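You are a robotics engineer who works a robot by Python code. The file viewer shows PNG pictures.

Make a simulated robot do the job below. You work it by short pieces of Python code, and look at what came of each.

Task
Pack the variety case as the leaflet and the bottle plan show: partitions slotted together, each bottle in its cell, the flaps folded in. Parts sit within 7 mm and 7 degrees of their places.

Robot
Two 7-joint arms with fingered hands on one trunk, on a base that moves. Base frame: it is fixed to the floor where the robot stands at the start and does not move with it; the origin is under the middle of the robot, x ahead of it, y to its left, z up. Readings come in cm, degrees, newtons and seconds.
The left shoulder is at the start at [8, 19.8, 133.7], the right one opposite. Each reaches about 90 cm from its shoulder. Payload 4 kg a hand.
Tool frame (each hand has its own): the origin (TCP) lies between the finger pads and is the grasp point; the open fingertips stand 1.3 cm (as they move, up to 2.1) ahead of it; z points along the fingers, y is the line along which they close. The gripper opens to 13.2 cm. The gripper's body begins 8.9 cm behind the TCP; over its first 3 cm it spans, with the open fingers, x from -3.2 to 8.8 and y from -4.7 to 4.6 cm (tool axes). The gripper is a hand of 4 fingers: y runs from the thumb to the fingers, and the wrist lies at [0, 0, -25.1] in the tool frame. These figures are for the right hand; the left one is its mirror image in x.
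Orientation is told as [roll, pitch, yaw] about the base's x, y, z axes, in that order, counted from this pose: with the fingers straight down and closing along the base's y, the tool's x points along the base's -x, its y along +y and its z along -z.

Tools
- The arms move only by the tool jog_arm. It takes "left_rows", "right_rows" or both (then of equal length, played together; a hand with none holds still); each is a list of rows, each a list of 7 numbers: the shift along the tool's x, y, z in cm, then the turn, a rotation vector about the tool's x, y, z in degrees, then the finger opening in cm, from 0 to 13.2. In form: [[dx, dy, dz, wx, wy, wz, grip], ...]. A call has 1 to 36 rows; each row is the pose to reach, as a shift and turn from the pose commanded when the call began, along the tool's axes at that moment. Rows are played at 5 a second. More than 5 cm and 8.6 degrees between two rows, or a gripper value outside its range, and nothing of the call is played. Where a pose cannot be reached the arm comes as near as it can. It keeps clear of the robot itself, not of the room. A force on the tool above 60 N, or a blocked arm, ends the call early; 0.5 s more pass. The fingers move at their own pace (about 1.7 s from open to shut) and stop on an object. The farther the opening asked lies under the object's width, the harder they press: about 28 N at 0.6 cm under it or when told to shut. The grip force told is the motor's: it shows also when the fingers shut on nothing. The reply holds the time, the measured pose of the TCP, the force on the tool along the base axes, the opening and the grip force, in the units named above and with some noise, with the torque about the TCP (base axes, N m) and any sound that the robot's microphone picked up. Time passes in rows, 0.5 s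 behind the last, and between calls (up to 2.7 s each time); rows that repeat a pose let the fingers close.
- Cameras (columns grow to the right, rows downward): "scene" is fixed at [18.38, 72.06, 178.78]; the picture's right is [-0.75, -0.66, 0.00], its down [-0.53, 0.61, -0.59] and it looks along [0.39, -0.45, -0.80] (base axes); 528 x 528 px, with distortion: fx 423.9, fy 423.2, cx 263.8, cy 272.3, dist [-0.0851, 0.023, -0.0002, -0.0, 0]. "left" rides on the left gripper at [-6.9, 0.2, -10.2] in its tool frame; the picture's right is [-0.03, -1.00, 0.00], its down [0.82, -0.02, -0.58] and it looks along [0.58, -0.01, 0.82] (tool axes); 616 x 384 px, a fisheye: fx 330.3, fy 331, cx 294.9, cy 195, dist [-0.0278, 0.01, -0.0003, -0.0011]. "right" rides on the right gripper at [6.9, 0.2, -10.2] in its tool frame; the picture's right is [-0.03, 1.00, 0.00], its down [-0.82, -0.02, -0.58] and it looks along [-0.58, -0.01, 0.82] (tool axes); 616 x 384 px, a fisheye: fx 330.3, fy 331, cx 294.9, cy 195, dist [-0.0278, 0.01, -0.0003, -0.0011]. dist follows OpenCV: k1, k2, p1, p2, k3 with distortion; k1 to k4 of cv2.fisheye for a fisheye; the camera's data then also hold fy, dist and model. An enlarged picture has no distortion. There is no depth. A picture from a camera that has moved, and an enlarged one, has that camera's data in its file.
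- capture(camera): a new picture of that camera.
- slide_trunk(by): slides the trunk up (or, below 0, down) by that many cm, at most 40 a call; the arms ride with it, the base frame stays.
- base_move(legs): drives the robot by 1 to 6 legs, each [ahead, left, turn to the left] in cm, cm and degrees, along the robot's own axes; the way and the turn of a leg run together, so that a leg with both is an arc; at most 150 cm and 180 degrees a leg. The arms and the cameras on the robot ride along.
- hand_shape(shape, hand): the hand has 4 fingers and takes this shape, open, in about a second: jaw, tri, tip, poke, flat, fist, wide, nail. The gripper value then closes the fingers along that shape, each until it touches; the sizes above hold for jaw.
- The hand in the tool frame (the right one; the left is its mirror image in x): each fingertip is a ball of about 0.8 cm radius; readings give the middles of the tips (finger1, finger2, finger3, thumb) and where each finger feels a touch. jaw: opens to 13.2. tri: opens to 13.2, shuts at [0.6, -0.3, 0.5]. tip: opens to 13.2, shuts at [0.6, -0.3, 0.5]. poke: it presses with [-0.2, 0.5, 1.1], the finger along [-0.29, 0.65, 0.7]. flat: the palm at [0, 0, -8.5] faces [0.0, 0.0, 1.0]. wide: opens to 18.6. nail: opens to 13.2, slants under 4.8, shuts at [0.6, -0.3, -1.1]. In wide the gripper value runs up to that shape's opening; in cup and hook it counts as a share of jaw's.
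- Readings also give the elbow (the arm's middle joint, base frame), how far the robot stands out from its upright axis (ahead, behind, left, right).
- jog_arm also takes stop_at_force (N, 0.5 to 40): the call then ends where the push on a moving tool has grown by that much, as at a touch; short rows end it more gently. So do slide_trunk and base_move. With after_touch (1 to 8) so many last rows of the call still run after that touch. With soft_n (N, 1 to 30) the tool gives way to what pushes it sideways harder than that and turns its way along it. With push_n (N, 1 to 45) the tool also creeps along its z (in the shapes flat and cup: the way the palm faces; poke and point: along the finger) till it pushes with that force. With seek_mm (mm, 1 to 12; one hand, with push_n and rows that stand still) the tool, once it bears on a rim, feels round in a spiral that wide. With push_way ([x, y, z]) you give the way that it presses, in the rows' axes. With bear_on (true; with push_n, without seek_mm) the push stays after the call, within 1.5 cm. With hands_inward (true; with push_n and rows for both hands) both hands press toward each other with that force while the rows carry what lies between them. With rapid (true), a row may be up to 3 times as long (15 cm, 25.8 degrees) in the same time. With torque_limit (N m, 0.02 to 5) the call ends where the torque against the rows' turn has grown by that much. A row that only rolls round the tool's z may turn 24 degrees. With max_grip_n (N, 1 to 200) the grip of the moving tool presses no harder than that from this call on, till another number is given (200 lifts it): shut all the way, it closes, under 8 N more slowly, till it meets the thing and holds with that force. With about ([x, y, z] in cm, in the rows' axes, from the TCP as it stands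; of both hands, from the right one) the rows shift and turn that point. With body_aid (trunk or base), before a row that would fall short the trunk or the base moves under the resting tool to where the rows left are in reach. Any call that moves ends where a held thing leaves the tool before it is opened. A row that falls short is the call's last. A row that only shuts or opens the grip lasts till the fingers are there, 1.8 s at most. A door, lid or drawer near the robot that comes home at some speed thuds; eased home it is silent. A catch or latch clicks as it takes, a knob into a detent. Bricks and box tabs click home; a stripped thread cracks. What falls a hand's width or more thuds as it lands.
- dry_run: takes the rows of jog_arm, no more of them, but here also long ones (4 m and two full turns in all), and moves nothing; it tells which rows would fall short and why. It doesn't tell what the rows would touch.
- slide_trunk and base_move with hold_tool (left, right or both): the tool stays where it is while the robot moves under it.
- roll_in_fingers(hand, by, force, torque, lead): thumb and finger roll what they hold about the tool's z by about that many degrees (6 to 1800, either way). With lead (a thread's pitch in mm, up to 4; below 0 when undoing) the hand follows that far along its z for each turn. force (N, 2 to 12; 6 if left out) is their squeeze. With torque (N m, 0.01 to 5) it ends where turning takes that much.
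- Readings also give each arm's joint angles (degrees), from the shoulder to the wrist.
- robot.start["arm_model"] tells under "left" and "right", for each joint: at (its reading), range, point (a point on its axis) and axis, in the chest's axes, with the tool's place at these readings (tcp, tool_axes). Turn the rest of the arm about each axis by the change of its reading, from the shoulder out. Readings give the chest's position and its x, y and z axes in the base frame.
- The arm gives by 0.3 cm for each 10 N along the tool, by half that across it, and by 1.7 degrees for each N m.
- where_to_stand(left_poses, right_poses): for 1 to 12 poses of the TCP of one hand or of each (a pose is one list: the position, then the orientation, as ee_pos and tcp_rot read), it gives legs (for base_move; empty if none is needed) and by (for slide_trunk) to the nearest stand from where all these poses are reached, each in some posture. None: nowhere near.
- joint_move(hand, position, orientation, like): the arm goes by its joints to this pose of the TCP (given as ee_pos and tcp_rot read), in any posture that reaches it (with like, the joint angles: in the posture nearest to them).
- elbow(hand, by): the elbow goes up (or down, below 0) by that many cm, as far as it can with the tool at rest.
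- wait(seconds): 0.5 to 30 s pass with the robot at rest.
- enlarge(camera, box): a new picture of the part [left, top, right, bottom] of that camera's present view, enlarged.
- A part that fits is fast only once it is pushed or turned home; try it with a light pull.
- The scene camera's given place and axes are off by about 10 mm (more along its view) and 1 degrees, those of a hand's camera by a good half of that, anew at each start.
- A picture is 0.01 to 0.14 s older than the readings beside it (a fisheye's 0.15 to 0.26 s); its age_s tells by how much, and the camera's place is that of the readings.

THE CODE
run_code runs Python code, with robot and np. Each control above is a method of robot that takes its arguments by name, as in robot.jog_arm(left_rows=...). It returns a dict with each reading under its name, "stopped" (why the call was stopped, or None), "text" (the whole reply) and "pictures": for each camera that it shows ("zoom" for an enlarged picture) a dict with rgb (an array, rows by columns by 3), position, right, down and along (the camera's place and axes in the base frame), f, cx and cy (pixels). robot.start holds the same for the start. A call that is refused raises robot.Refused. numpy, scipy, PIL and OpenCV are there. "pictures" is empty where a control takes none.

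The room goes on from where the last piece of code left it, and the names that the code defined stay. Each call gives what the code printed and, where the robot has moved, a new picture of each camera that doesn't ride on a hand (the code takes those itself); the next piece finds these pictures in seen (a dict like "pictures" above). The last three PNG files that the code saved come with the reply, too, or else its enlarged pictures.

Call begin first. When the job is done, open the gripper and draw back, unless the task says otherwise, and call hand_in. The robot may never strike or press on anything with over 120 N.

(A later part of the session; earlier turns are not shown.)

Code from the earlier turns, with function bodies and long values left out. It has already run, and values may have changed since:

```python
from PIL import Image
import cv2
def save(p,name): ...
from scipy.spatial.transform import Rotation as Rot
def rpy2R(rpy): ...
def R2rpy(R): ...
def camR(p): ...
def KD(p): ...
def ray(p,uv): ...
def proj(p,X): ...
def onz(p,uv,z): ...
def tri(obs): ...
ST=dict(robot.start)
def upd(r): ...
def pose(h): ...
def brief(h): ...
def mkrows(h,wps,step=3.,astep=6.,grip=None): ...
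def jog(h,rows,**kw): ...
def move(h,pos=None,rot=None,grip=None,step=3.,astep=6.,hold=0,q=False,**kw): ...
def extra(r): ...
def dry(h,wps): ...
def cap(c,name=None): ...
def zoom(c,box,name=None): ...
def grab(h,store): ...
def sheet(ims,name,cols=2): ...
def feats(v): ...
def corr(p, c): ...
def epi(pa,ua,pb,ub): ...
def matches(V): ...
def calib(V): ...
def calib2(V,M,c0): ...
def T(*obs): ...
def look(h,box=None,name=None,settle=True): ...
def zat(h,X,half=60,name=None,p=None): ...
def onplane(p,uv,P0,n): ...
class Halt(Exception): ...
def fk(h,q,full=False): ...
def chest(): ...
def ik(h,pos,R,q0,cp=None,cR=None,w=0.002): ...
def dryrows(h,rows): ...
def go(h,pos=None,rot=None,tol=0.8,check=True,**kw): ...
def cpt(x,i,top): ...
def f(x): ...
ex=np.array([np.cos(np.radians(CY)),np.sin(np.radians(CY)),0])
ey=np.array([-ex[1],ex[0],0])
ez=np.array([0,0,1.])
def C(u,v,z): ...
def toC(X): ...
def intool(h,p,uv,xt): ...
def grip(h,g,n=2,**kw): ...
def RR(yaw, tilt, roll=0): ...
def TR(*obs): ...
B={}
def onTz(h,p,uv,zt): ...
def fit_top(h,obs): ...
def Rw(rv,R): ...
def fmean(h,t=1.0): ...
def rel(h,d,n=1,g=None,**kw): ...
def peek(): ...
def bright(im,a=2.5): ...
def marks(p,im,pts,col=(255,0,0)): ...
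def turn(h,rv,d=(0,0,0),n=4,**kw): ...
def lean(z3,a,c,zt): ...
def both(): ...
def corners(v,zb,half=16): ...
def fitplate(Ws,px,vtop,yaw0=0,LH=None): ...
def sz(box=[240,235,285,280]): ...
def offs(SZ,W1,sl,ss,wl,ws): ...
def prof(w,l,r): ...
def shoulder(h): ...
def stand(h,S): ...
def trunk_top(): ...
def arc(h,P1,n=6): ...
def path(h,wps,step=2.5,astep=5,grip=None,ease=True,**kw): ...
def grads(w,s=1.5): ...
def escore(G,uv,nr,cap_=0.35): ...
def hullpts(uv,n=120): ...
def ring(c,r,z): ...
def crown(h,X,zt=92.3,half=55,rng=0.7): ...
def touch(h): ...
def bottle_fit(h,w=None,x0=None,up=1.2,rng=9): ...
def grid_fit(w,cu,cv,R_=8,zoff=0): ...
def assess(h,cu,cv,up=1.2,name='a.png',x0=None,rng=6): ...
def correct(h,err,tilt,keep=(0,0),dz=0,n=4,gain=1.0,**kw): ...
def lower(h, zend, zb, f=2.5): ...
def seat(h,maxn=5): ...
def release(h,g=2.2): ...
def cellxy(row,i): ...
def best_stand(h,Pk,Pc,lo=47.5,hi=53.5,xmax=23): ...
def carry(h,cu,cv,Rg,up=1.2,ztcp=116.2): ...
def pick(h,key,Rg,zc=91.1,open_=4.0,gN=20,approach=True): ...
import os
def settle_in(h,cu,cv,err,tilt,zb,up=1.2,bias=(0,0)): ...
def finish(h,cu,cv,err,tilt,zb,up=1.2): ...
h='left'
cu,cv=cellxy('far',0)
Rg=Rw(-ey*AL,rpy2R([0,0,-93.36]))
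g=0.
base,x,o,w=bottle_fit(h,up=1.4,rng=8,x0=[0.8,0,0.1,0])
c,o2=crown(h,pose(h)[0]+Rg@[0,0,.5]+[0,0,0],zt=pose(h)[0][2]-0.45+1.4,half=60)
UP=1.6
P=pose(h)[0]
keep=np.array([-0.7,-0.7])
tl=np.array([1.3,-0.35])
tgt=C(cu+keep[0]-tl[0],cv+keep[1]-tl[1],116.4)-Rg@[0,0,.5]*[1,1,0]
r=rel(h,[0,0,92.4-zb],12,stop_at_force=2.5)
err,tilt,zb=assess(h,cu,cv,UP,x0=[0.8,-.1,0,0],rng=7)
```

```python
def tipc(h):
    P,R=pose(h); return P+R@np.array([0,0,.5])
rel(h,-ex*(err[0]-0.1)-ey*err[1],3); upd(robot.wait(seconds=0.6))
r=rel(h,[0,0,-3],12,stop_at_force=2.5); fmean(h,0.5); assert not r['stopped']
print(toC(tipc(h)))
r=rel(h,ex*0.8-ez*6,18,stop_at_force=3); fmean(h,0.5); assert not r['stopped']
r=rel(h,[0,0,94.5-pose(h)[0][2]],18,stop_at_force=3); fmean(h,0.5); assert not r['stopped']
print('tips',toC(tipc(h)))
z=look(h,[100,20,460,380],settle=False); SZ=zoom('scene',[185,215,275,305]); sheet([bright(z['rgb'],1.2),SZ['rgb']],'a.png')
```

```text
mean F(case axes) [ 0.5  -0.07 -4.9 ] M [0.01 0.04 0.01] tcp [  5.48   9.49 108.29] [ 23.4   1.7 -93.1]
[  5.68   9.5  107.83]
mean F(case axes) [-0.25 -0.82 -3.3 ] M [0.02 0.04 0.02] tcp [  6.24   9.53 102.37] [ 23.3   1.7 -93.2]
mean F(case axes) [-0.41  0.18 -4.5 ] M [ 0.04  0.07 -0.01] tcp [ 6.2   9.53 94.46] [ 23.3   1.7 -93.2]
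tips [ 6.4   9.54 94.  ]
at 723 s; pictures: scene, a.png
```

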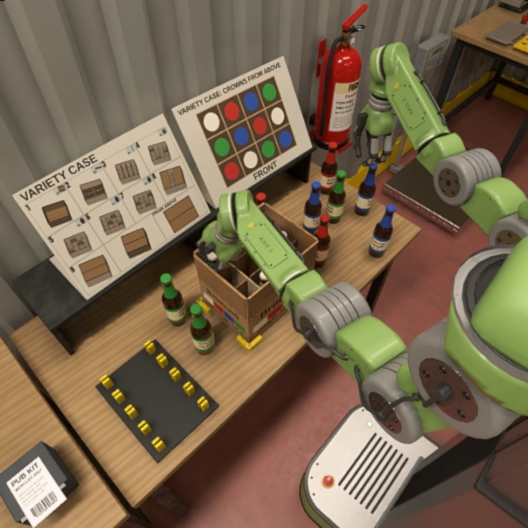

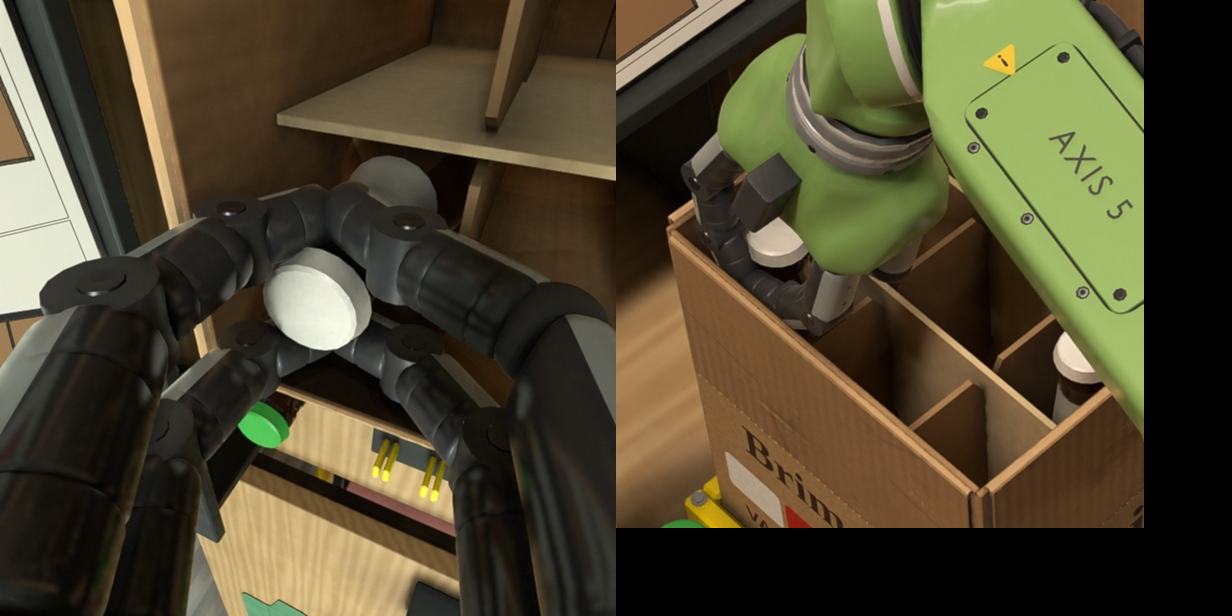

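```python
r=rel(h,[0,0,-3.2],20,stop_at_force=2.5); F=fmean(h,1); print('tips',toC(tipc(h)))
z=look(h,[150,80,420,350],settle=False); SZ=zoom('scene',[190,225,260,295]); sheet([bright(z['rgb'],1.4),bright(SZ['rgb'],1.3)],'a.png')
```

```text
left joints allow a turn about the tool's z of: [210.0, -130.0]
stops so far: 2
stopped in row 19 (left hand): the force on the tool changed by as much as was asked; the commanded pose now lies on the row's line, as far along as the tool got
mean F(case axes) [ 0.13 -0.49 -4.5 ] M [0.02 0.06 0.  ] tcp [ 6.25  9.46 91.75] [ 23.2   1.7 -93.2]
tips [ 6.45  9.48 91.29]
at 728 s; pictures: scene, a.png
```

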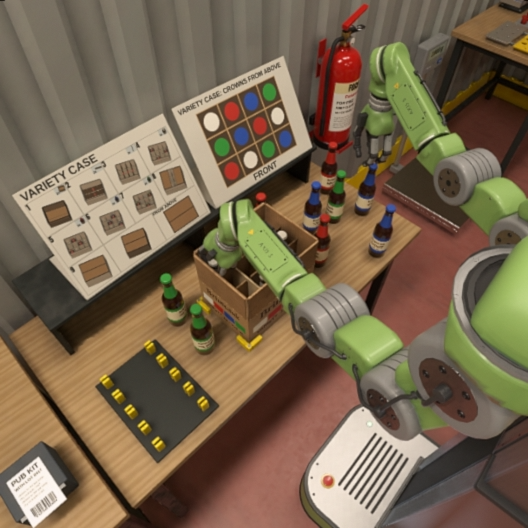

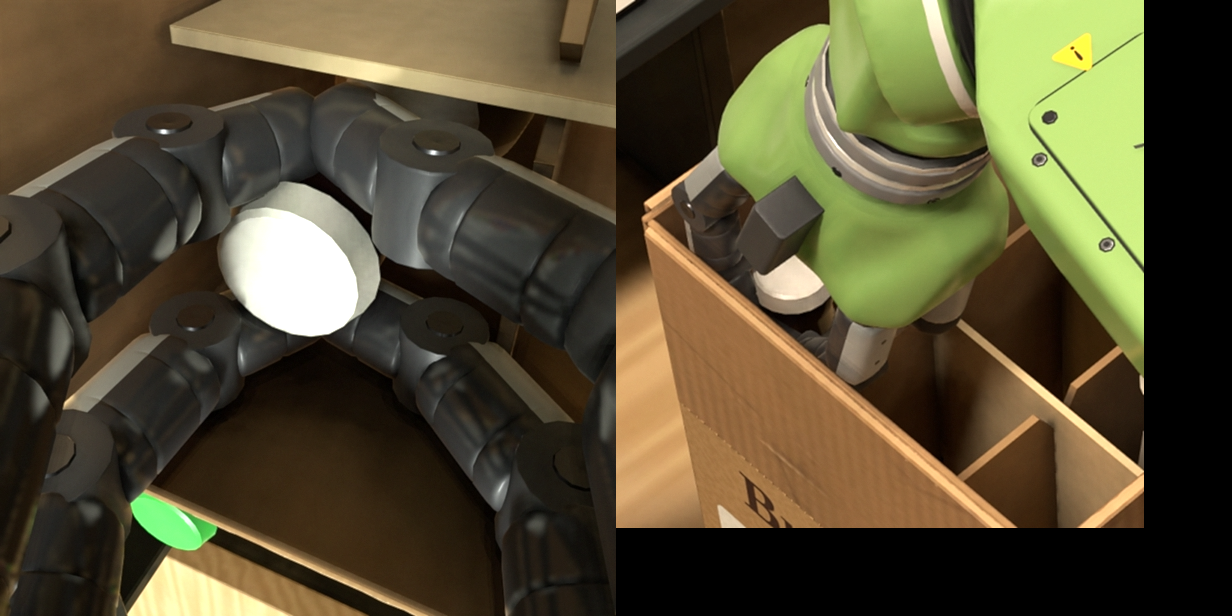

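```python
def release_corner(h,inward):
    P,R=pose(h); rows=[]
    for g,dz,di in [(0.5,0.05,0),(0.9,0.2,0.03),(1.3,0.4,0.08),(1.7,0.65,0.15),(1.7,0.75,0.15),(1.7,0.75,0.15)]:
        rows.append([*(R.T@(ez*dz+inward*di)).tolist(),0,0,0,g])
    r=jog(h,rows); 
    if 'sound' in r['text'] or r['stopped']: print(extra(r))
    F=fmean(h,0.7); touch(h); assert abs(F[2])<2.5
    r=rel(h,ez*2.5,10,stop_at_force=2.5)
    if r['stopped']: raise Halt('caught')
    r=rel(h,ez*3+inward*0.8,6,stop_at_force=3)
    if r['stopped']: raise Halt('caught')
    rel(h,ez*7,4); fmean(h,0.5)
release_corner(h,-ex)
go(h,pose(h)[0]+[0,0,2],None,grip=5,q=True); upd(robot.wait(seconds=0.5))
c,o=crown(h,C(cu,cv,0),zt=92.6); print('in cell',toC([*c,0])[:2]-[cu,cv]); Image.fromarray(o).save('d.png')
```

```text
mean F(case axes) [-1.98 -0.32  4.7 ] M [ 0.13  0.11 -0.01] tcp [ 6.1   9.44 92.78] [ 23.3   1.9 -93.2]
['left_width: 1.71', 'left_fingertips: [[-1.76, 1.7, 0.48], [1.67, 1.71, 0.45], [1.78, -1.75, 0.6], [-1.77, -1.69, 0.45]]', 'left_touch: [[-1.81, 4.02, -0.76], [1.81, 4.02, -0.62], [1.79, -3.4, -0.03], -]']
Traceback (most recent call last):
  File "code125", line 13, in <module>
    release_corner(h,-ex)
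    ~~~~~~~~~~~~~~^^^^^^^
  File "code125", line 7, in release_corner
    F=fmean(h,0.7); touch(h); assert abs(F[2])<2.5
                                     ^^^^^^^^^^^^^
AssertionError
at 731 s; pictures: scene
```

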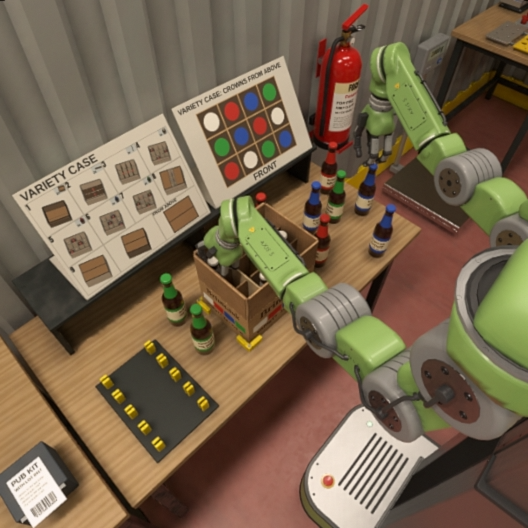

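```python
rel(h,ez*0.35-ex*0.15,3); F=fmean(h,0.7); touch(h)
def lift_out(h,inward):
    r=rel(h,ez*2.0+inward*0.1,10,stop_at_force=3); F=fmean(h,0.5)
    if r['stopped'] or F[2]<-2.5: raise Halt('caught')
    r=rel(h,ez*3+inward*0.8,6,stop_at_force=3)
    if r['stopped']: raise Halt('caught')
    rel(h,ez*7,4); fmean(h,0.5)
lift_out(h,-ex)
go(h,pose(h)[0]+[0,0,1],None,grip=6,q=True); upd(robot.wait(seconds=0.5))
c,o=crown(h,C(cu,cv,0),zt=92.6); print('in cell',toC([*c,0])[:2]-[cu,cv]); Image.fromarray(o).save('d.png')
```

```text
mean F(case axes) [-0.18 -0.41 -0.3 ] M [-0.01 -0.03 -0.01] tcp [ 6.01  9.59 92.96] [ 23.5   1.7 -93.3]
['left_width: 1.78', 'left_fingertips: [[-1.83, 1.69, 0.54], [1.83, 1.72, 0.64], [1.82, -1.72, 0.58], [-1.77, -1.69, 0.45]]', 'left_touch: [[-1.26, 1.46, 0.44], -, -, -]']
mean F(case axes) [-1.02  0.34 -0.1 ] M [0. 0. 0.] tcp [ 5.9   9.44 94.91] [ 23.5   1.7 -93.3]
mean F(case axes) [ 0.89  0.25 -0.3 ] M [ 0.01  0.   -0.02] tcp [  5.18   9.45 104.91] [ 23.5   1.7 -93.3]
crown [72.1  29.14] vs [71.7  29.39] score 0.35
in cell [ 0.41 -0.23]
at 741 s; pictures: scene, d.png
```

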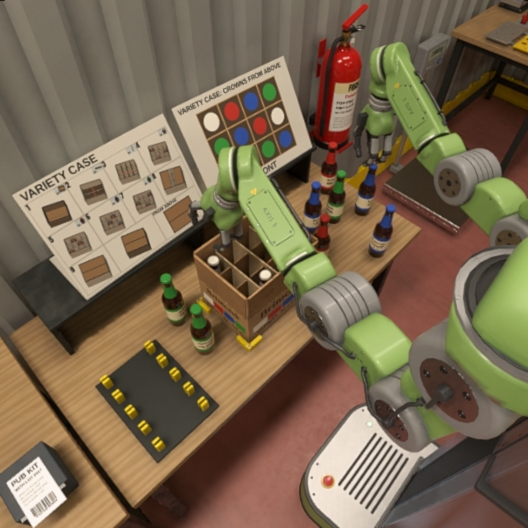

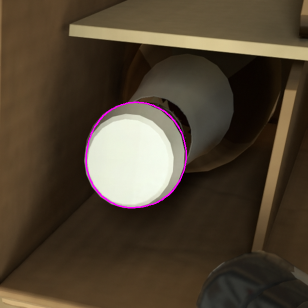

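```python
go('left',[66,45,110],[10,0,-93.3],q=True); go('left',[56,68,110],[0,0,-93.3],q=True)
def corner_carry(h,cu,cv,Rg,outdir,S=None):
    P=pose(h)[0]; path(h,[(np.r_[P[:2],116.4],None)],step=2)
    if S is not None: stand(h,S)
    keep=np.array([-0.7*np.sign(cu),-0.7*np.sign(cv)]); tl=np.array([outdir@ex,outdir@ey])*1.25
    tgt=C(cu+keep[0]-tl[0],cv+keep[1]-tl[1],116.4)-Rg@[0,0,.5]*[1,1,0]
    W=arc(h,tgt); Ra=pose(h)[1]; rv=Rot.from_matrix(Rg@Ra.T).as_rotvec()
    path(h,[(p,Rot.from_rotvec(rv*(i+1)/len(W)).as_matrix()@Ra) for i,p in enumerate(W)],step=2,astep=4); brief(h); upd(robot.wait(seconds=2))
    x0=[*(outdir[:2]*1.2),0,0]
    err,tilt,zb=assess(h,cu,cv,UP,x0=x0,rng=8,name='c.png')
    assert np.abs(err-keep).max()<1.0 and zb>96
    t=tilt-tl/1.25*(tilt@tl/1.25)+tl*0.3
    correct(h,err,t,keep=keep*0.65); upd(robot.wait(seconds=0.8))
    r=rel(h,[0,0,92.4-zb],12,stop_at_force=2.5); assert not r['stopped']
    upd(robot.wait(seconds=0.8))
    return assess(h,cu,cv,UP,x0=[*(outdir[:2]*1.0),0,0],rng=7)
h='right'; cu,cv=cellxy('near',0); Rg=Rw(ex*25,rpy2R([0,0,-3.36])); out=ey
trunk_top()
pick(h,'R_near',Rg,zc=91.0)
err,tilt,zb=corner_carry(h,cu,cv,Rg,out); os.remove('c.png')
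```

```text
crown [59.83 -2.75] vs [59.7  -2.73] score 0.31
right pos [59.88 -2.89 91.58] rot [25.   0.3 -3.1] F [-0.8 -0.8  0.9] M [-0.07 -0.05  0.  ] w 0.43 g 14.0 J [21, 18, 25, 47, 162, 122, 32] stop None t 756.9
mean F(case axes) [ 0.09  0.21 -4.5 ] M [-0.02 -0.04  0.  ] tcp [ -3.49 -23.36  92.99] [25.   0.2 -3.1]
['right_width: 0.24', 'right_fingertips: [[1.75, 0.5, 0.24], [-1.78, 0.2, 0.42], [-1.79, -0.78, 0.51], [1.83, -0.56, 0.24]]', 'right_touch: [[1.6, 0.08, 0.3], -, -, -]']
right joints allow a turn about the tool's z of: [160.0, -200.0]
heard: thud
stops so far: 2
stopped in row 9 (right hand): the held thing left the tool; the commanded pose is now the measured one
right pos [ 59.99  -3.01 104.52] rot [24.9  0.  -3.2] F [-0.5  0.7 -0.1] M [-0.04  0.    0.03] w 0.0 g 20.1 J [21, 12, 46, 50, 143, 152, 18] stop stopped in row 9 (right hand): the held thing left the tool; the commanded pose is now the measured one t 761.9
Traceback (most recent call last):
  File "code127", line 20, in <module>
    err,tilt,zb=corner_carry(h,cu,cv,Rg,out); os.remove('c.png')
                ~~~~~~~~~~~~^^^^^^^^^^^^^^^^
  File "code127", line 3, in corner_carry
    P=pose(h)[0]; path(h,[(np.r_[P[:2],116.4],None)],step=2)
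                  ~~~~^^^^^^^^^^^^^^^^^^^^^^^^^^^^^^^^^^^^^^
  File "code102", line 27, in path
    if r['stopped']: brief(h); raise Halt(r['stopped'])
                               ^^^^^^^^^^^^^^^^^^^^^^^^
Halt: stopped in row 9 (right hand): the held thing left the tool; the commanded pose is now the measured one
at 762 s; pictures: scene, b.png
```

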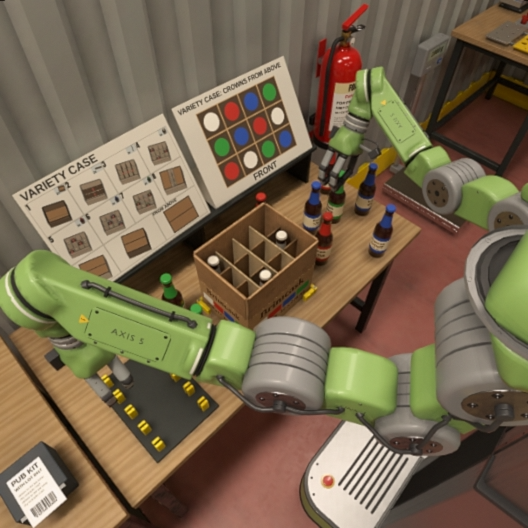

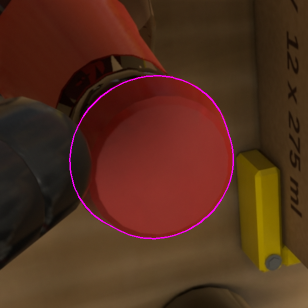

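```python
upd(robot.wait(seconds=3))
SZ=zoom('scene',[290,195,370,285]); 
go(h,pose(h)[0]+[0,0,0],None,grip=6,q=True); upd(robot.wait(seconds=0.5))
w=zat(h,[59.8,-2.7,85],110); sheet([w['rgb'],SZ['rgb']],'a.png')
```

```text
at 768 s; pictures: scene, a.png
```

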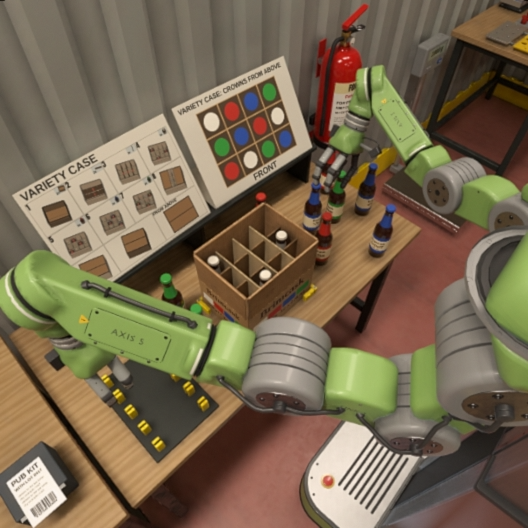

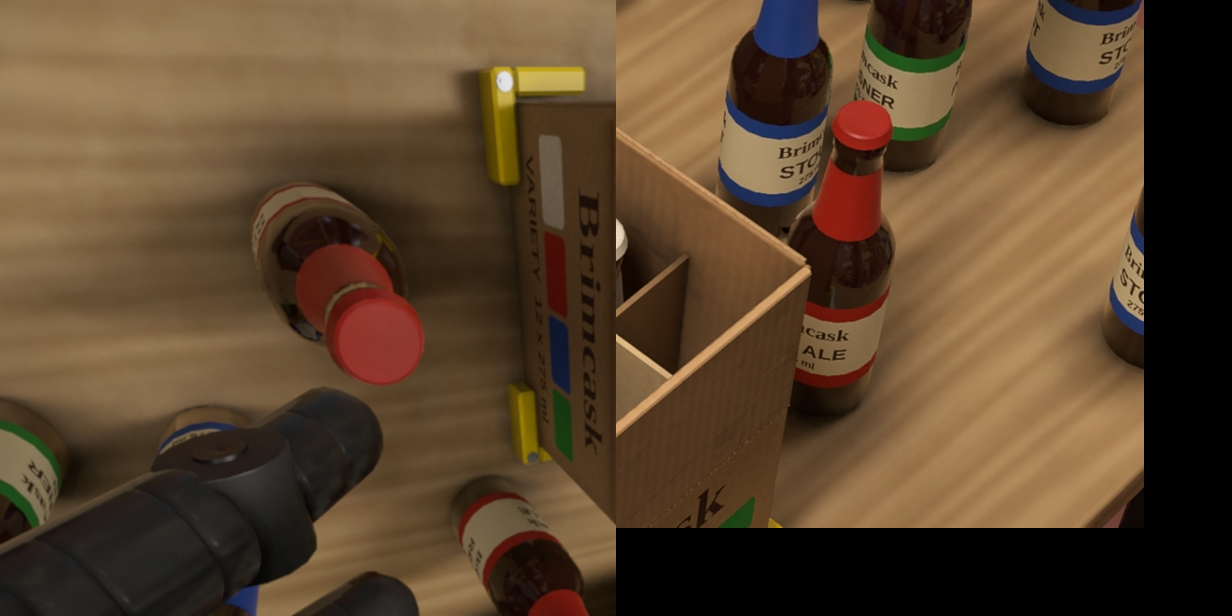

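```python
B['R_near']=onz(w,(378,340),92.25); print(B['R_near'])
def crown_in_hand(h):
    c0=tipc(h); w=zat(h,c0+[0,0,1.3],65); G=grads(w,2.5); best=None
    for up in np.arange(0.4,2.41,0.05):
        for dx in (-.15,0,.15):
            for dy in (-.15,0,.15):
                c=c0[:2]+[dx,dy]; zt=c0[2]+up
                uv,nr=hullpts(proj(w,np.vstack([ring(c,1.35,zt-.05),ring(c,1.5,zt-.62)]))); s=escore(G,uv,nr)
                if best is None or s>best[0]: best=(s,up,dx,dy,uv)
    o=bright(w['rgb'],1.5); cv2.polylines(o,[best[4].round().astype(np.int32)],True,(255,0,255),2)
    print('crown above tips %.2f'%best[1],best[2:4],'score %.2f'%best[0]); return best[1],cv2.resize(o,(308,308),interpolation=cv2.INTER_AREA)
def pick(h,key,Rg,zc=90.8,open_=4.0,gN=20,approach=True):
    X=B[key]; off=-Rg@np.array([0,0,0.5])
    if approach:
        path(h,[(np.r_[X[:2],103.]+off,Rg)],step=3,astep=7,grip=open_)
        go(h,np.r_[X[:2],96.5]+off,Rg,q=True)
    upd(robot.wait(seconds=0.5))
    c,o=crown(h,X); Image.fromarray(o).save('b.png')
    assert np.linalg.norm(c-X[:2])<0.7
    go(h,np.r_[c,zc]+off,Rg,step=1,stop_at_force=4,q=True)
    e=np.r_[c,zc]+off-pose(h)[0]
    if np.linalg.norm(e)>0.15: rel(h,e,2)
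    jog(h,[[0,0,0,0,0,0,0]]*3,max_grip_n=gN); brief(h); touch(h); z0=tipc(h)[2]
    assert ST[h+'_width']<0.12, 'fingers not shut'
    rel(h,[0,0,1.8],10); F=fmean(h,1.0)
    assert -6.5<F[2]<-3, 'not held'
    u0,o1=crown_in_hand(h)
    R=pose(h)[1]; row=lambda d:[*(R.T@np.array(d,float)).tolist(),0,0,0,0.]
    r=jog(h,[row([0,0,1.5]),row([0,0,0]),row([0,0,1.5]),row([0,0,0]),row([1.2,0,0]),row([0,0,0]),row([0,1.2,0]),row([0,0,0]),row([0,0,0])])
    assert not r['stopped'], r['stopped']
    F=fmean(h,2.0); touch(h); u1,o2=crown_in_hand(h); sheet([o,o1,o2],'b.png',3)
    assert -6.5<F[2]<-3 and ST[h+'_width']<0.12, 'not held'
    return u1
UP=pick(h,'R_near',Rg,zc=90.5)
```

```text
[59.63 -3.84 92.25]
crown [59.91 -3.89] vs [59.63 -3.84] score 0.31
right pos [60.1  -3.93 91.05] rot [24.6  0.  -3.5] F [-0.5  1.   0.8] M [-0.03  0.02 -0.01] w 1.4 g 9.2 J [22, 21, 22, 47, 162, 120, 32] stop None t 776.0
['right_width: 1.4', 'right_fingertips: [[1.77, 1.58, 0.52], [-1.86, 0.77, 0.5], [-1.79, -0.45, 0.51], [1.82, -1.88, 0.52]]', 'right_touch: [[1.52, 1.04, 0.31], -, -, [1.38, -1.44, 0.66]]']
Traceback (most recent call last):
  File "code129", line 34, in <module>
    UP=pick(h,'R_near',Rg,zc=90.5)
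  File "code129", line 24, in pick
    assert ST[h+'_width']<0.12, 'fingers not shut'
           ^^^^^^^^^^^^^^^^^^^
AssertionError: fingers not shut
at 776 s; pictures: scene, b.png
```

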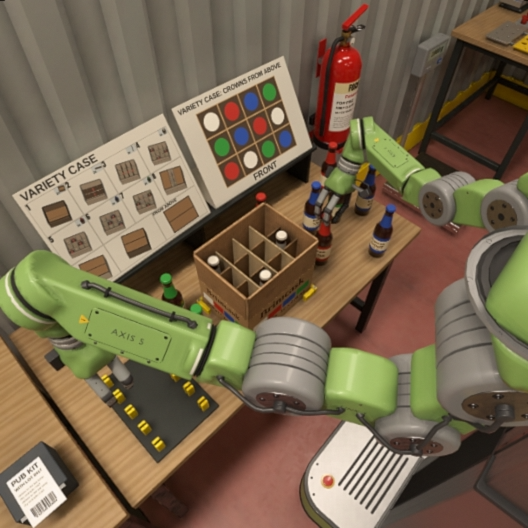

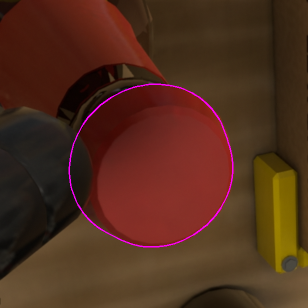

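```python
w=look(h,[190,60,420,290]); im=bright(w['rgb'],1.6); P,R=pose(h)
for t in ST[h+'_fingertips']:
    X=P+R@np.array(t); cv2.circle(im,tuple(proj(w,X).round().astype(int).tolist()),int(w['f']*.8/np.linalg.norm(X-w['position'])),(0,255,0),1)
c,o=crown(h,tipc(h),half=65); print((np.r_[c,91]-tipc(h))@R)
sheet([im,o],'a.png')
```

```text
crown [60.32 -3.97] vs [60.12 -3.74] score 0.32
[-0.21 -0.03 -0.45]
at 777 s; pictures: scene, a.png
```

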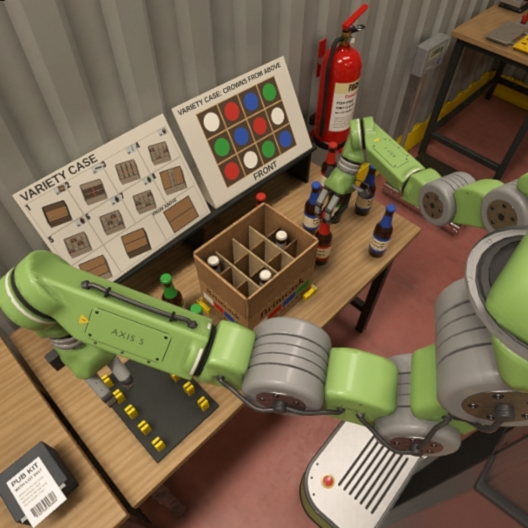

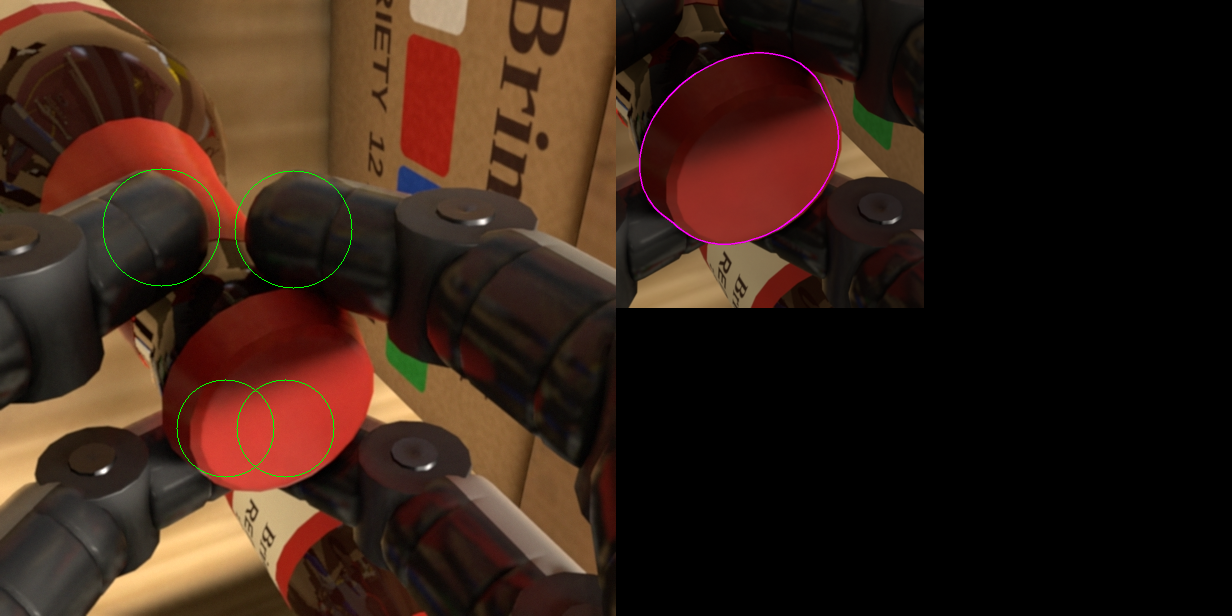

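```python
touch(h); print(ST[h+'_gripper_force'])
jog(h,[[0,0,0,0,0,0,float(g)] for g in np.linspace(1.2,3.6,7)]); upd(robot.wait(seconds=2))
c,o=crown(h,tipc(h),half=65); P,R=pose(h); print('tips',tipc(h),'offset in tool',(np.r_[c,tipc(h)[2]]-tipc(h))@R)
base,x,o2,w=bottle_fit(h,up=92.3-tipc(h)[2],rng=6)
sheet([o,cv2.resize(o2,(308,308))],'a.png')
```

```text
['right_width: 0.91', 'right_fingertips: [[1.81, 0.67, 0.23], [-1.75, 0.52, 0.43], [-1.79, -0.45, 0.51], [1.9, -1.06, 0.18]]', 'right_touch: [[1.34, 0.52, 0.19], -, -, [1.38, -0.82, 0.52]]']
14.2
crown [60.   -3.69] vs [60.1  -3.76] score 0.34
tips [60.1  -3.76 90.63] offset in tool [0.1  0.06 0.03]
bottle: base-top [-0.07  0.02] top offset [-0.16  0.01] base (case) [ -3.49 -24.21  72.3 ] score 0.51
at 781 s; pictures: scene, a.png
```

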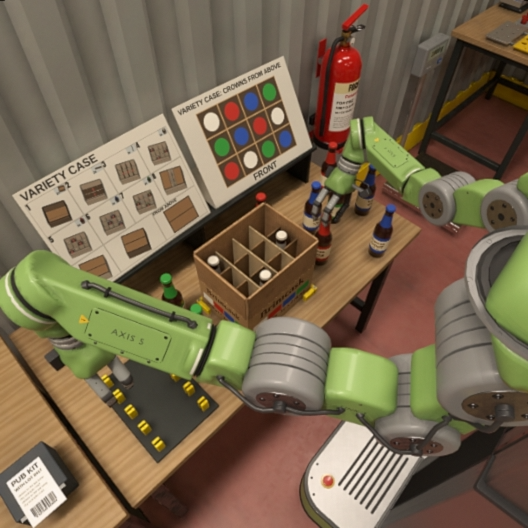

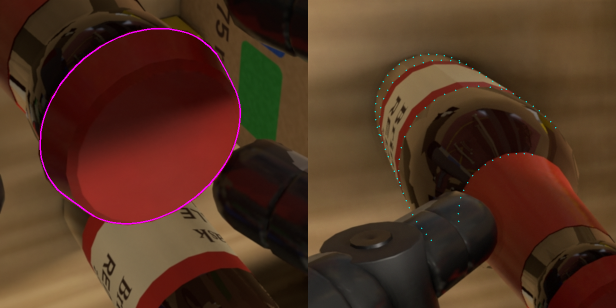

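```python
def close_neck(h,gN=20):
    jog(h,[[0,0,0,0,0,0,0]]*3,max_grip_n=gN)
    for k in range(4):
        T_=np.array(ST[h+'_fingertips']); w1=T_[0,1]-T_[3,1]; w2=T_[1,1]-T_[2,1]
        print('pairs %.2f %.2f'%(w1,w2),'w',ST[h+'_width'],'g',ST[h+'_gripper_force'])
        if max(w1,w2)<1.45 and ST[h+'_gripper_force']>gN-2: return True
        jog(h,[[0,0,0,0,0,0,0]]*5)
    return False
def test_hold(h,o=None):
    rel(h,[0,0,1.8],10); F=fmean(h,1.0)
    assert -6.5<F[2]<-3, 'not held'
    u0,o1=crown_in_hand(h)
    R=pose(h)[1]; row=lambda d:[*(R.T@np.array(d,float)).tolist(),0,0,0,0.]
    r=jog(h,[row([0,0,1.5]),row([0,0,0]),row([0,0,1.5]),row([0,0,0]),row([1.2,0,0]),row([0,0,0]),row([0,1.2,0]),row([0,0,0]),row([0,0,0])])
    assert not r['stopped'], r['stopped']
    F=fmean(h,4.0); touch(h); u1,o2=crown_in_hand(h); sheet(([o] if o is not None else [])+[o1,o2],'b.png',3)
    assert -6.5<F[2]<-3 and ST[h+'_width']<0.12 and u1>1.05 and u0-u1<0.25, 'hold is doubtful'
    return u1
rel(h,[-0.15,0.03,0],2)
ok=close_neck(h); touch(h); print(ok)
if ok: UP=test_hold(h)
```

```text
pairs 1.15 0.97 w 0.01 g 20.1
['right_width: 0.01', 'right_fingertips: [[1.81, 0.82, 0.43], [-1.79, 0.46, 0.51], [-1.78, -0.51, 0.53], [2.01, -0.33, 0.31]]', 'right_touch: [[1.54, 0.44, 0.41], -, -, [1.73, -0.14, 0.61]]']
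True
mean F(case axes) [-0.14  0.69 -5.6 ] M [-0.06 -0.04 -0.01] tcp [ -3.56 -24.4   92.87] [24.6 -0.1 -3.5]
crown above tips 1.85 (0.15, -0.15) score 0.29
mean F(case axes) [ 0.28  0.42 -4.8 ] M [-0.04 -0.03  0.01] tcp [ -3.53 -24.43  92.87] [24.6 -0.1 -3.5]
['right_width: 0.01', 'right_fingertips: [[1.8, 0.75, 0.36], [-1.79, 0.46, 0.51], [-1.78, -0.51, 0.53], [2.01, -0.33, 0.31]]']
crown above tips 1.80 (0.15, -0.15) score 0.28
at 793 s; pictures: scene, b.png
```

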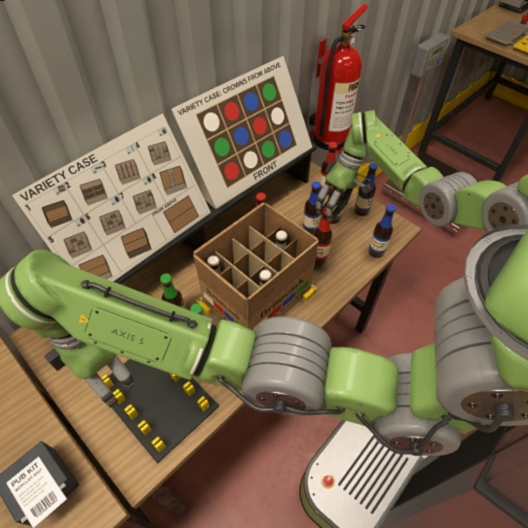

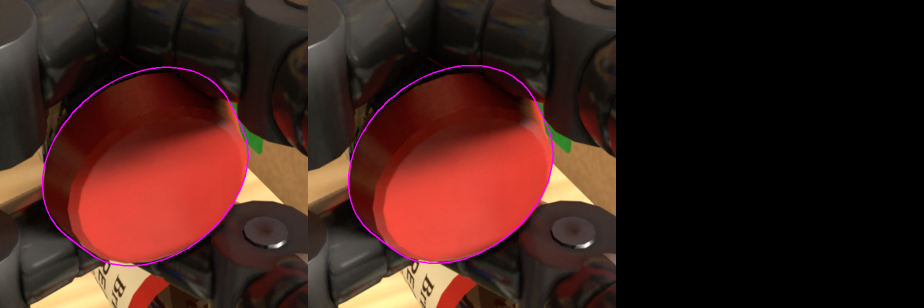

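```python
w0=zoom(h,[230,130,360,260]); upd(robot.wait(seconds=15)); w1=zoom(h,[230,130,360,260])
def redmask(w): 
    a=w['rgb'].astype(float); return ((a[...,0]>2.2*a[...,1])&(a[...,0]>70)).astype(np.uint8)
for w_ in (w0,w1):
    m=redmask(w_); n_,lab,stt,cen_=cv2.connectedComponentsWithStats(m); k=1+stt[1:,4].argmax(); print(stt[k],cen_[k])
F=fmean(h,0.5); assert F[2]<-3
UP=1.65
err,tilt,zb=corner_carry(h,cu,cv,Rg,out); os.remove('c.png')
```

```text
[  143   210   360   322 69276] [326.57 397.07]
[  143   210   360   322 69855] [325.92 396.39]
mean F(case axes) [-0.22  0.39 -4.4 ] M [-0.03 -0.    0.02] tcp [ -3.53 -24.43  92.87] [24.6 -0.1 -3.5]
right pos [ 59.53  27.98 116.43] rot [25.  -0.2 -3.6] F [ 0.   0.1 -4.6] M [-0.03  0.01 -0.03] w 0.01 g 19.8 J [-16, 10, 65, 48, 147, 146, 62] stop None t 817.0
bottle: base-top [-0.61  1.32] top offset [ 0.   -0.16] base (case) [-6.27  8.79 97.68] score 0.57
grid offset [ 0.15 -0.06] score 1.31
base error [-0.04 -0.7 ] base z 97.68 tilt [-0.61  1.32]
bottle: base-top [0.04 0.6 ] top offset [0.03 0.  ] base (case) [-5.88  8.8  92.35] score 0.45
grid offset [ 0.12 -0.21] score 1.09
base error [ 0.38 -0.54] base z 92.35 tilt [0.04 0.6 ]
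at 826 s; pictures: scene, a.png
```

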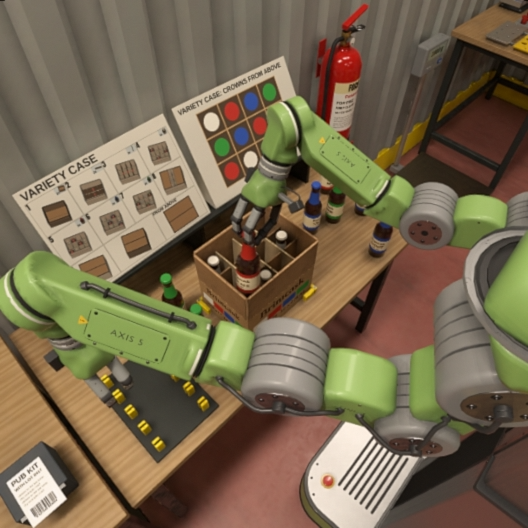

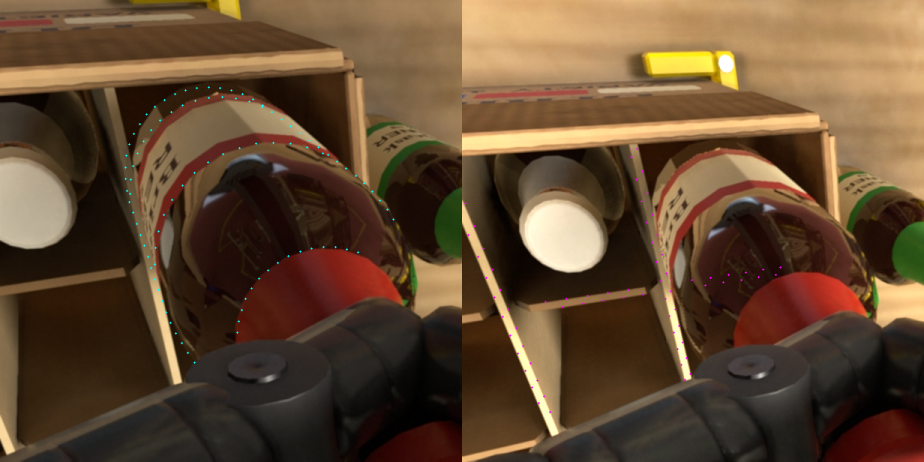

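```python
err,tilt,zb=assess(h,cu,cv,UP,x0=[0.15,1.0,0.03,0],rng=2)
```

```text
bottle: base-top [-0.23  1.1 ] top offset [ 0.15 -0.19] base (case) [-6.03  9.11 92.36] score 0.56
grid offset [ 0.18 -0.21] score 1.09
base error [ 0.17 -0.23] base z 92.36 tilt [-0.23  1.1 ]
at 826 s; pictures: scene, a.png
```

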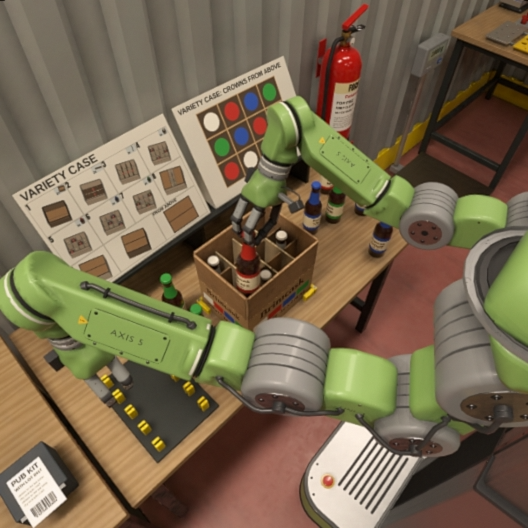

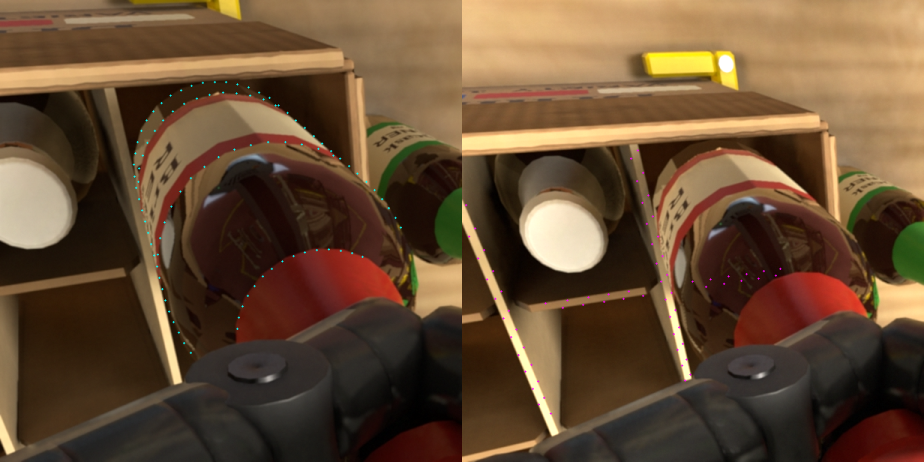

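```python
def corner_down(h,cu,cv,err,out,goff):
    rel(h,-ex*err[0]-ey*err[1]+out*0.1,3); upd(robot.wait(seconds=0.6))
    r=rel(h,[0,0,-3],12,stop_at_force=2.5); fmean(h,0.5); assert not r['stopped']
    d=C(cu+goff[0],cv+goff[1],0)-out*0.1-tipc(h); d[2]=-6; print('shift',d)
    r=rel(h,d,18,stop_at_force=3); fmean(h,0.5); assert not r['stopped']
    d=C(cu+goff[0],cv+goff[1],94)-out*0.1-tipc(h)
    r=rel(h,d,18,stop_at_force=3); fmean(h,0.5); assert not r['stopped']
    r=rel(h,[0,0,-3.4],20,stop_at_force=2.5); F=fmean(h,1); print('tips',toC(tipc(h)))
    z=look(h,[150,80,420,350],settle=False); Image.fromarray(cv2.resize(bright(z['rgb'],1.6),(462,462))).save('a.png')
corner_down(h,cu,cv,err,out,(0.15,-0.1))
```

```text
mean F(case axes) [ 0.06  0.6  -4.9 ] M [-0.03 -0.    0.  ] tcp [ -5.88   8.23 108.26] [23.9 -2.  -3.6]
shift [-0.32  0.94 -6.  ]
mean F(case axes) [-0.05 -0.8  -3.8 ] M [-0.04 -0.    0.  ] tcp [ -6.28   9.4  102.33] [23.8 -2.  -3.6]
mean F(case axes) [-0.6  -0.04 -3.8 ] M [-0.01 -0.04  0.01] tcp [-6.35  8.97 94.39] [23.3 -2.2 -3.6]
right hand out of reach, approached as far as the arm can: row 13 (row 13: joint 5 at its end (1 is at the shoulder); short by 0.4 cm and 0.0 degrees)
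right joints allow a turn about the tool's z of: [90.0, -250.0]
stops so far: 2
stopped in row 14 (right hand): the force on the tool changed by as much as was asked; the commanded pose now lies on the row's line, as far along as the tool got
mean F(case axes) [ 0.04 -0.6  -2.4 ] M [-0.09 -0.07  0.03] tcp [-6.41  9.1  92.26] [23.8 -2.2 -3.5]
tips [-6.39  9.3  91.8 ]
at 845 s; pictures: scene, a.png
```

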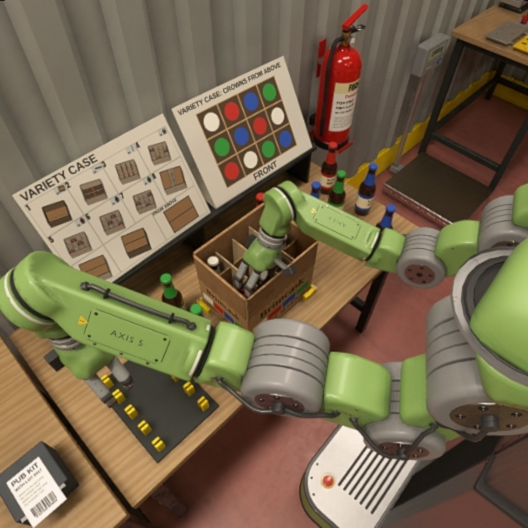

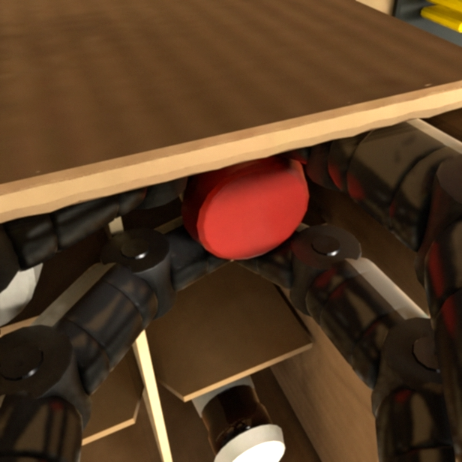

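```python
def release_corner(h,inward,di=0.2):
    P,R=pose(h); rows=[]
    for g,dz,s in [(0.4,0.05,0),(0.75,0.2,0.15),(1.1,0.4,0.45),(1.4,0.6,0.75),(1.7,0.85,1),(1.7,1.0,1),(1.7,1.0,1)]:
        rows.append([*(R.T@(ez*dz+inward*di*s)).tolist(),0,0,0,g])
    r=jog(h,rows); 
    if 'heard' in r['text'] or r['stopped']: print(extra(r))
    F=fmean(h,0.7); touch(h); assert F[2]>-2.5 and np.linalg.norm(F)<8
    if F[2]>2: rel(h,ez*0.35+inward*0.1,3); fmean(h,0.5)
    lift_out(h,inward)
def verify(h,cu,cv):
    go(h,pose(h)[0]+[0,0,0.5],None,grip=6,q=True); upd(robot.wait(seconds=0.5))
    c,o=crown(h,C(cu,cv,0),zt=92.65); print('in cell',toC([*c,0])[:2]-[cu,cv]); Image.fromarray(o).save('d.png')
release_corner(h,-out); verify(h,cu,cv)
```

```text
mean F(case axes) [0.29 0.22 0.4 ] M [ 0.03  0.05 -0.01] tcp [-6.32  8.97 93.5 ] [23.9 -2.1 -3.6]
['right_width: 1.73', 'right_fingertips: [[1.75, 1.79, 0.63], [-1.69, 1.62, 0.55], [-1.77, -1.64, 0.51], [1.77, -1.65, 0.47]]']
mean F(case axes) [0.38 0.42 0.9 ] M [ 0.05  0.02 -0.02] tcp [-6.3   8.78 95.5 ] [23.9 -1.9 -3.6]
mean F(case axes) [-0.02  0.3  -0.5 ] M [-0.    0.01  0.02] tcp [ -6.41   7.99 105.44] [23.9 -2.1 -3.6]
crown [59.07 30.19] vs [58.97 30.14] score 0.35
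in cell [0.1  0.06]
at 856 s; pictures: scene, d.png
```

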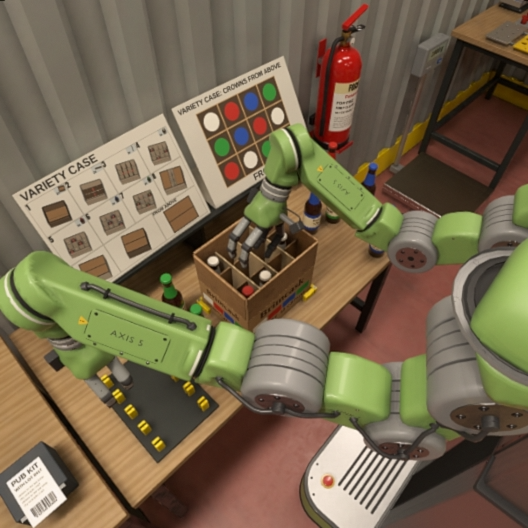

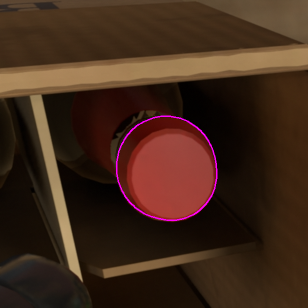

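```python
def upd(r):
    for k,v in r.items():
        if k!='pictures': ST[k]=v
    for l in r['text'].split('\n'):
        if l.startswith('heard') or 'out of reach' in l: print('!!',l[:160])
    return r
def pick(h,key,Rg,zc=90.85,open_=4.0,gN=20,approach=True):
    X=B[key]; off=-Rg@np.array([0,0,0.5])
    if approach:
        path(h,[(np.r_[X[:2],103.]+off,Rg)],step=3,astep=7,grip=open_)
        go(h,np.r_[X[:2],96.5]+off,Rg,q=True)
    upd(robot.wait(seconds=0.5))
    c,o=crown(h,X); Image.fromarray(o).save('b.png')
    assert np.linalg.norm(c-X[:2])<0.7
    go(h,np.r_[c,zc]+off,Rg,step=1,stop_at_force=4,q=True)
    for k in range(3):
        upd(robot.wait(seconds=0.5)); c2,o=crown(h,c,half=65,rng=0.42); e=np.r_[(c+c2)/2,zc]-tipc(h)
        if np.abs(e).max()<0.13: break
        rel(h,e,2)
    print('centring',e)
    assert close_neck(h,gN), 'fingers not shut'
    return test_hold(h,o)
h='right'; cu,cv=cellxy('far',1); Rg=rpy2R([0,0,-3.36])
go(h,[58,8,107],Rg,q=True)
trunk_top(); stand(h,[23.5,4])
UP=pick(h,'R_far',Rg)
err,tilt,zb=carry(h,cu,cv,Rg,up=1.45,ztcp=116.0); os.remove('c.png')
```

```text
!! right hand out of reach, approached as far as the arm can: row 1
base [15.45, 23.3, -0.2] shoulder [ 23.64   4.04 143.47] None
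crown [78.98  2.86] vs [79.08  2.81] score 0.35
crown [78.92  2.8 ] vs [78.98  2.86] score 0.34
crown [78.92  2.83] vs [78.98  2.86] score 0.34
centring [-0.04 -0.    0.12]
pairs 1.23 0.93 w 0.39 g 15.8
pairs 1.18 0.93 w 0.02 g 13.9
pairs 1.18 0.93 w 0.02 g 14.1
pairs 1.18 0.93 w 0.02 g 13.4
Traceback (most recent call last):
  File "code137", line 26, in <module>
    UP=pick(h,'R_far',Rg)
  File "code137", line 21, in pick
    assert close_neck(h,gN), 'fingers not shut'
           ~~~~~~~~~~^^^^^^
AssertionError: fingers not shut
at 878 s; pictures: scene, b.png
```

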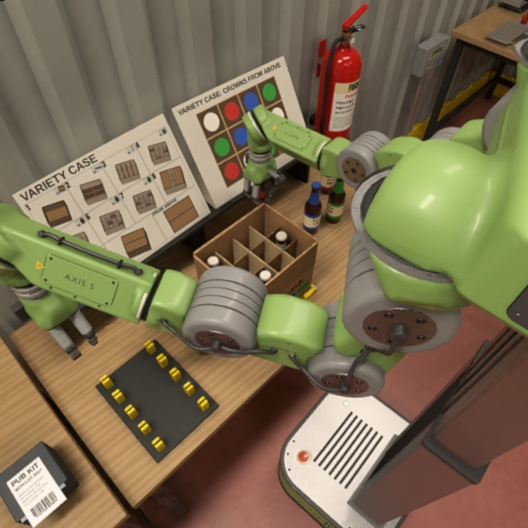

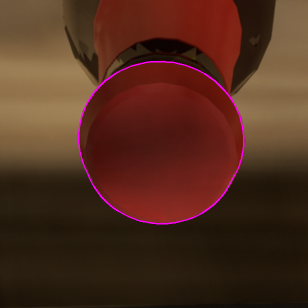

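```python
touch(h); fmean(h,0.5)
jog(h,[[0,0,0,0,0,0,float(g)] for g in (0.6,1.2,1.8,2.4)]); upd(robot.wait(seconds=1))
c2,o=crown(h,tipc(h),half=65,rng=0.42); print(np.r_[c2,90.8]-tipc(h))
base,x,o2,w=bottle_fit(h,up=92.3-tipc(h)[2],rng=3)
rel(h,[-0.1,0,-0.15],2); print(tipc(h))
print(close_neck(h)); touch(h)
sheet([o,cv2.resize(o2,(308,308))],'a.png')
```

```text
['right_width: 0.02', 'right_fingertips: [[1.74, 0.81, 0.4], [-1.82, 0.41, 0.56], [-1.85, -0.52, 0.65], [1.91, -0.37, 0.38]]']
mean F(case axes) [-0.52  0.27  0.  ] M [-0.    0.03 -0.01] tcp [ 15.26 -16.59  91.36] [ 0.   0.1 -3.6]
crown [79.2   2.35] vs [79.27  2.75] score 0.16
[-0.07 -0.4  -0.  ]
bottle: base-top [ 0.21 -0.36] top offset [-0.01 -0.03] base (case) [ 15.7  -16.99  72.3 ] score 0.35
[79.24  2.74 90.82]
pairs 1.81 1.35 w 0.37 g 0.1
pairs 0.96 0.98 w 0.0 g 19.8
True
['right_width: 0.0', 'right_fingertips: [[1.85, 0.59, 0.38], [-1.77, 0.54, 0.48], [-1.83, -0.44, 0.45], [1.94, -0.37, 0.38]]']
at 884 s; pictures: scene, a.png
```

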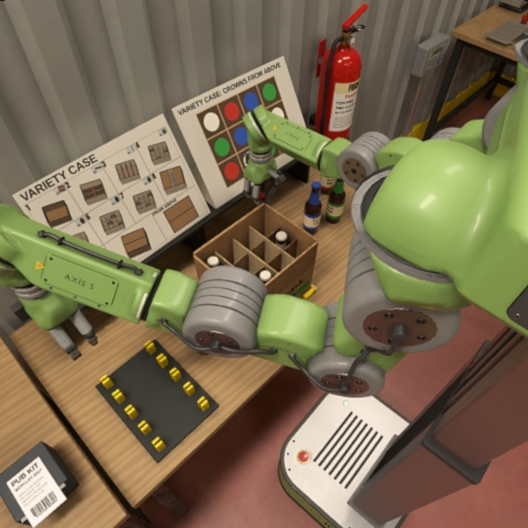

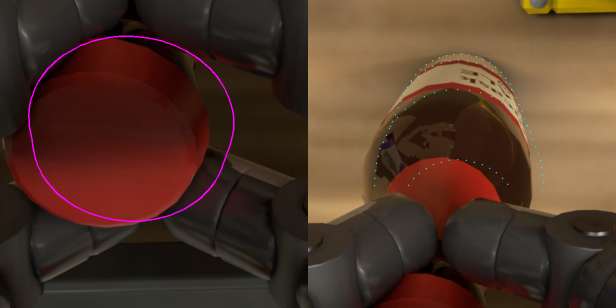

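```python
upd(robot.wait(seconds=1)); print(ST['text'].split('right_ee_pos')[1][:520])
w=zoom(h,[150,20,450,320]); SZ=zoom('scene',[225,160,300,235]); sheet([bright(w['rgb'],1.5),SZ['rgb']],'a.png')
```

```text
: [79.07, 2.76, 91.38]
right_tcp_rot: [0.0, -0.1, -3.6]
right_ft_force: [0.9, -0.9, 3.1]
right_mean force: [0.87, -0.66, 2.91]
right_moment: [-0.03, -0.03, 0.0]
right_width: 0.0
right_gripper_force: 20.4
right_shape: jaw
right_fingertips: [[1.85, 0.59, 0.38], [-1.77, 0.54, 0.48], [-1.83, -0.44, 0.45], [1.94, -0.37, 0.38]]
right_joint angles: [0.9, 35.7, 14.9, 36.5, 146.9, 105.1, 59.4]
right_elbow: [48.16, 3.39, 122.05]
trunk travel left (down, up): [-84.2, -0.2]
robot x, y, heading: [15.42, 23.31, -0.2]
stands out:
at 885 s; pictures: scene, a.png
```

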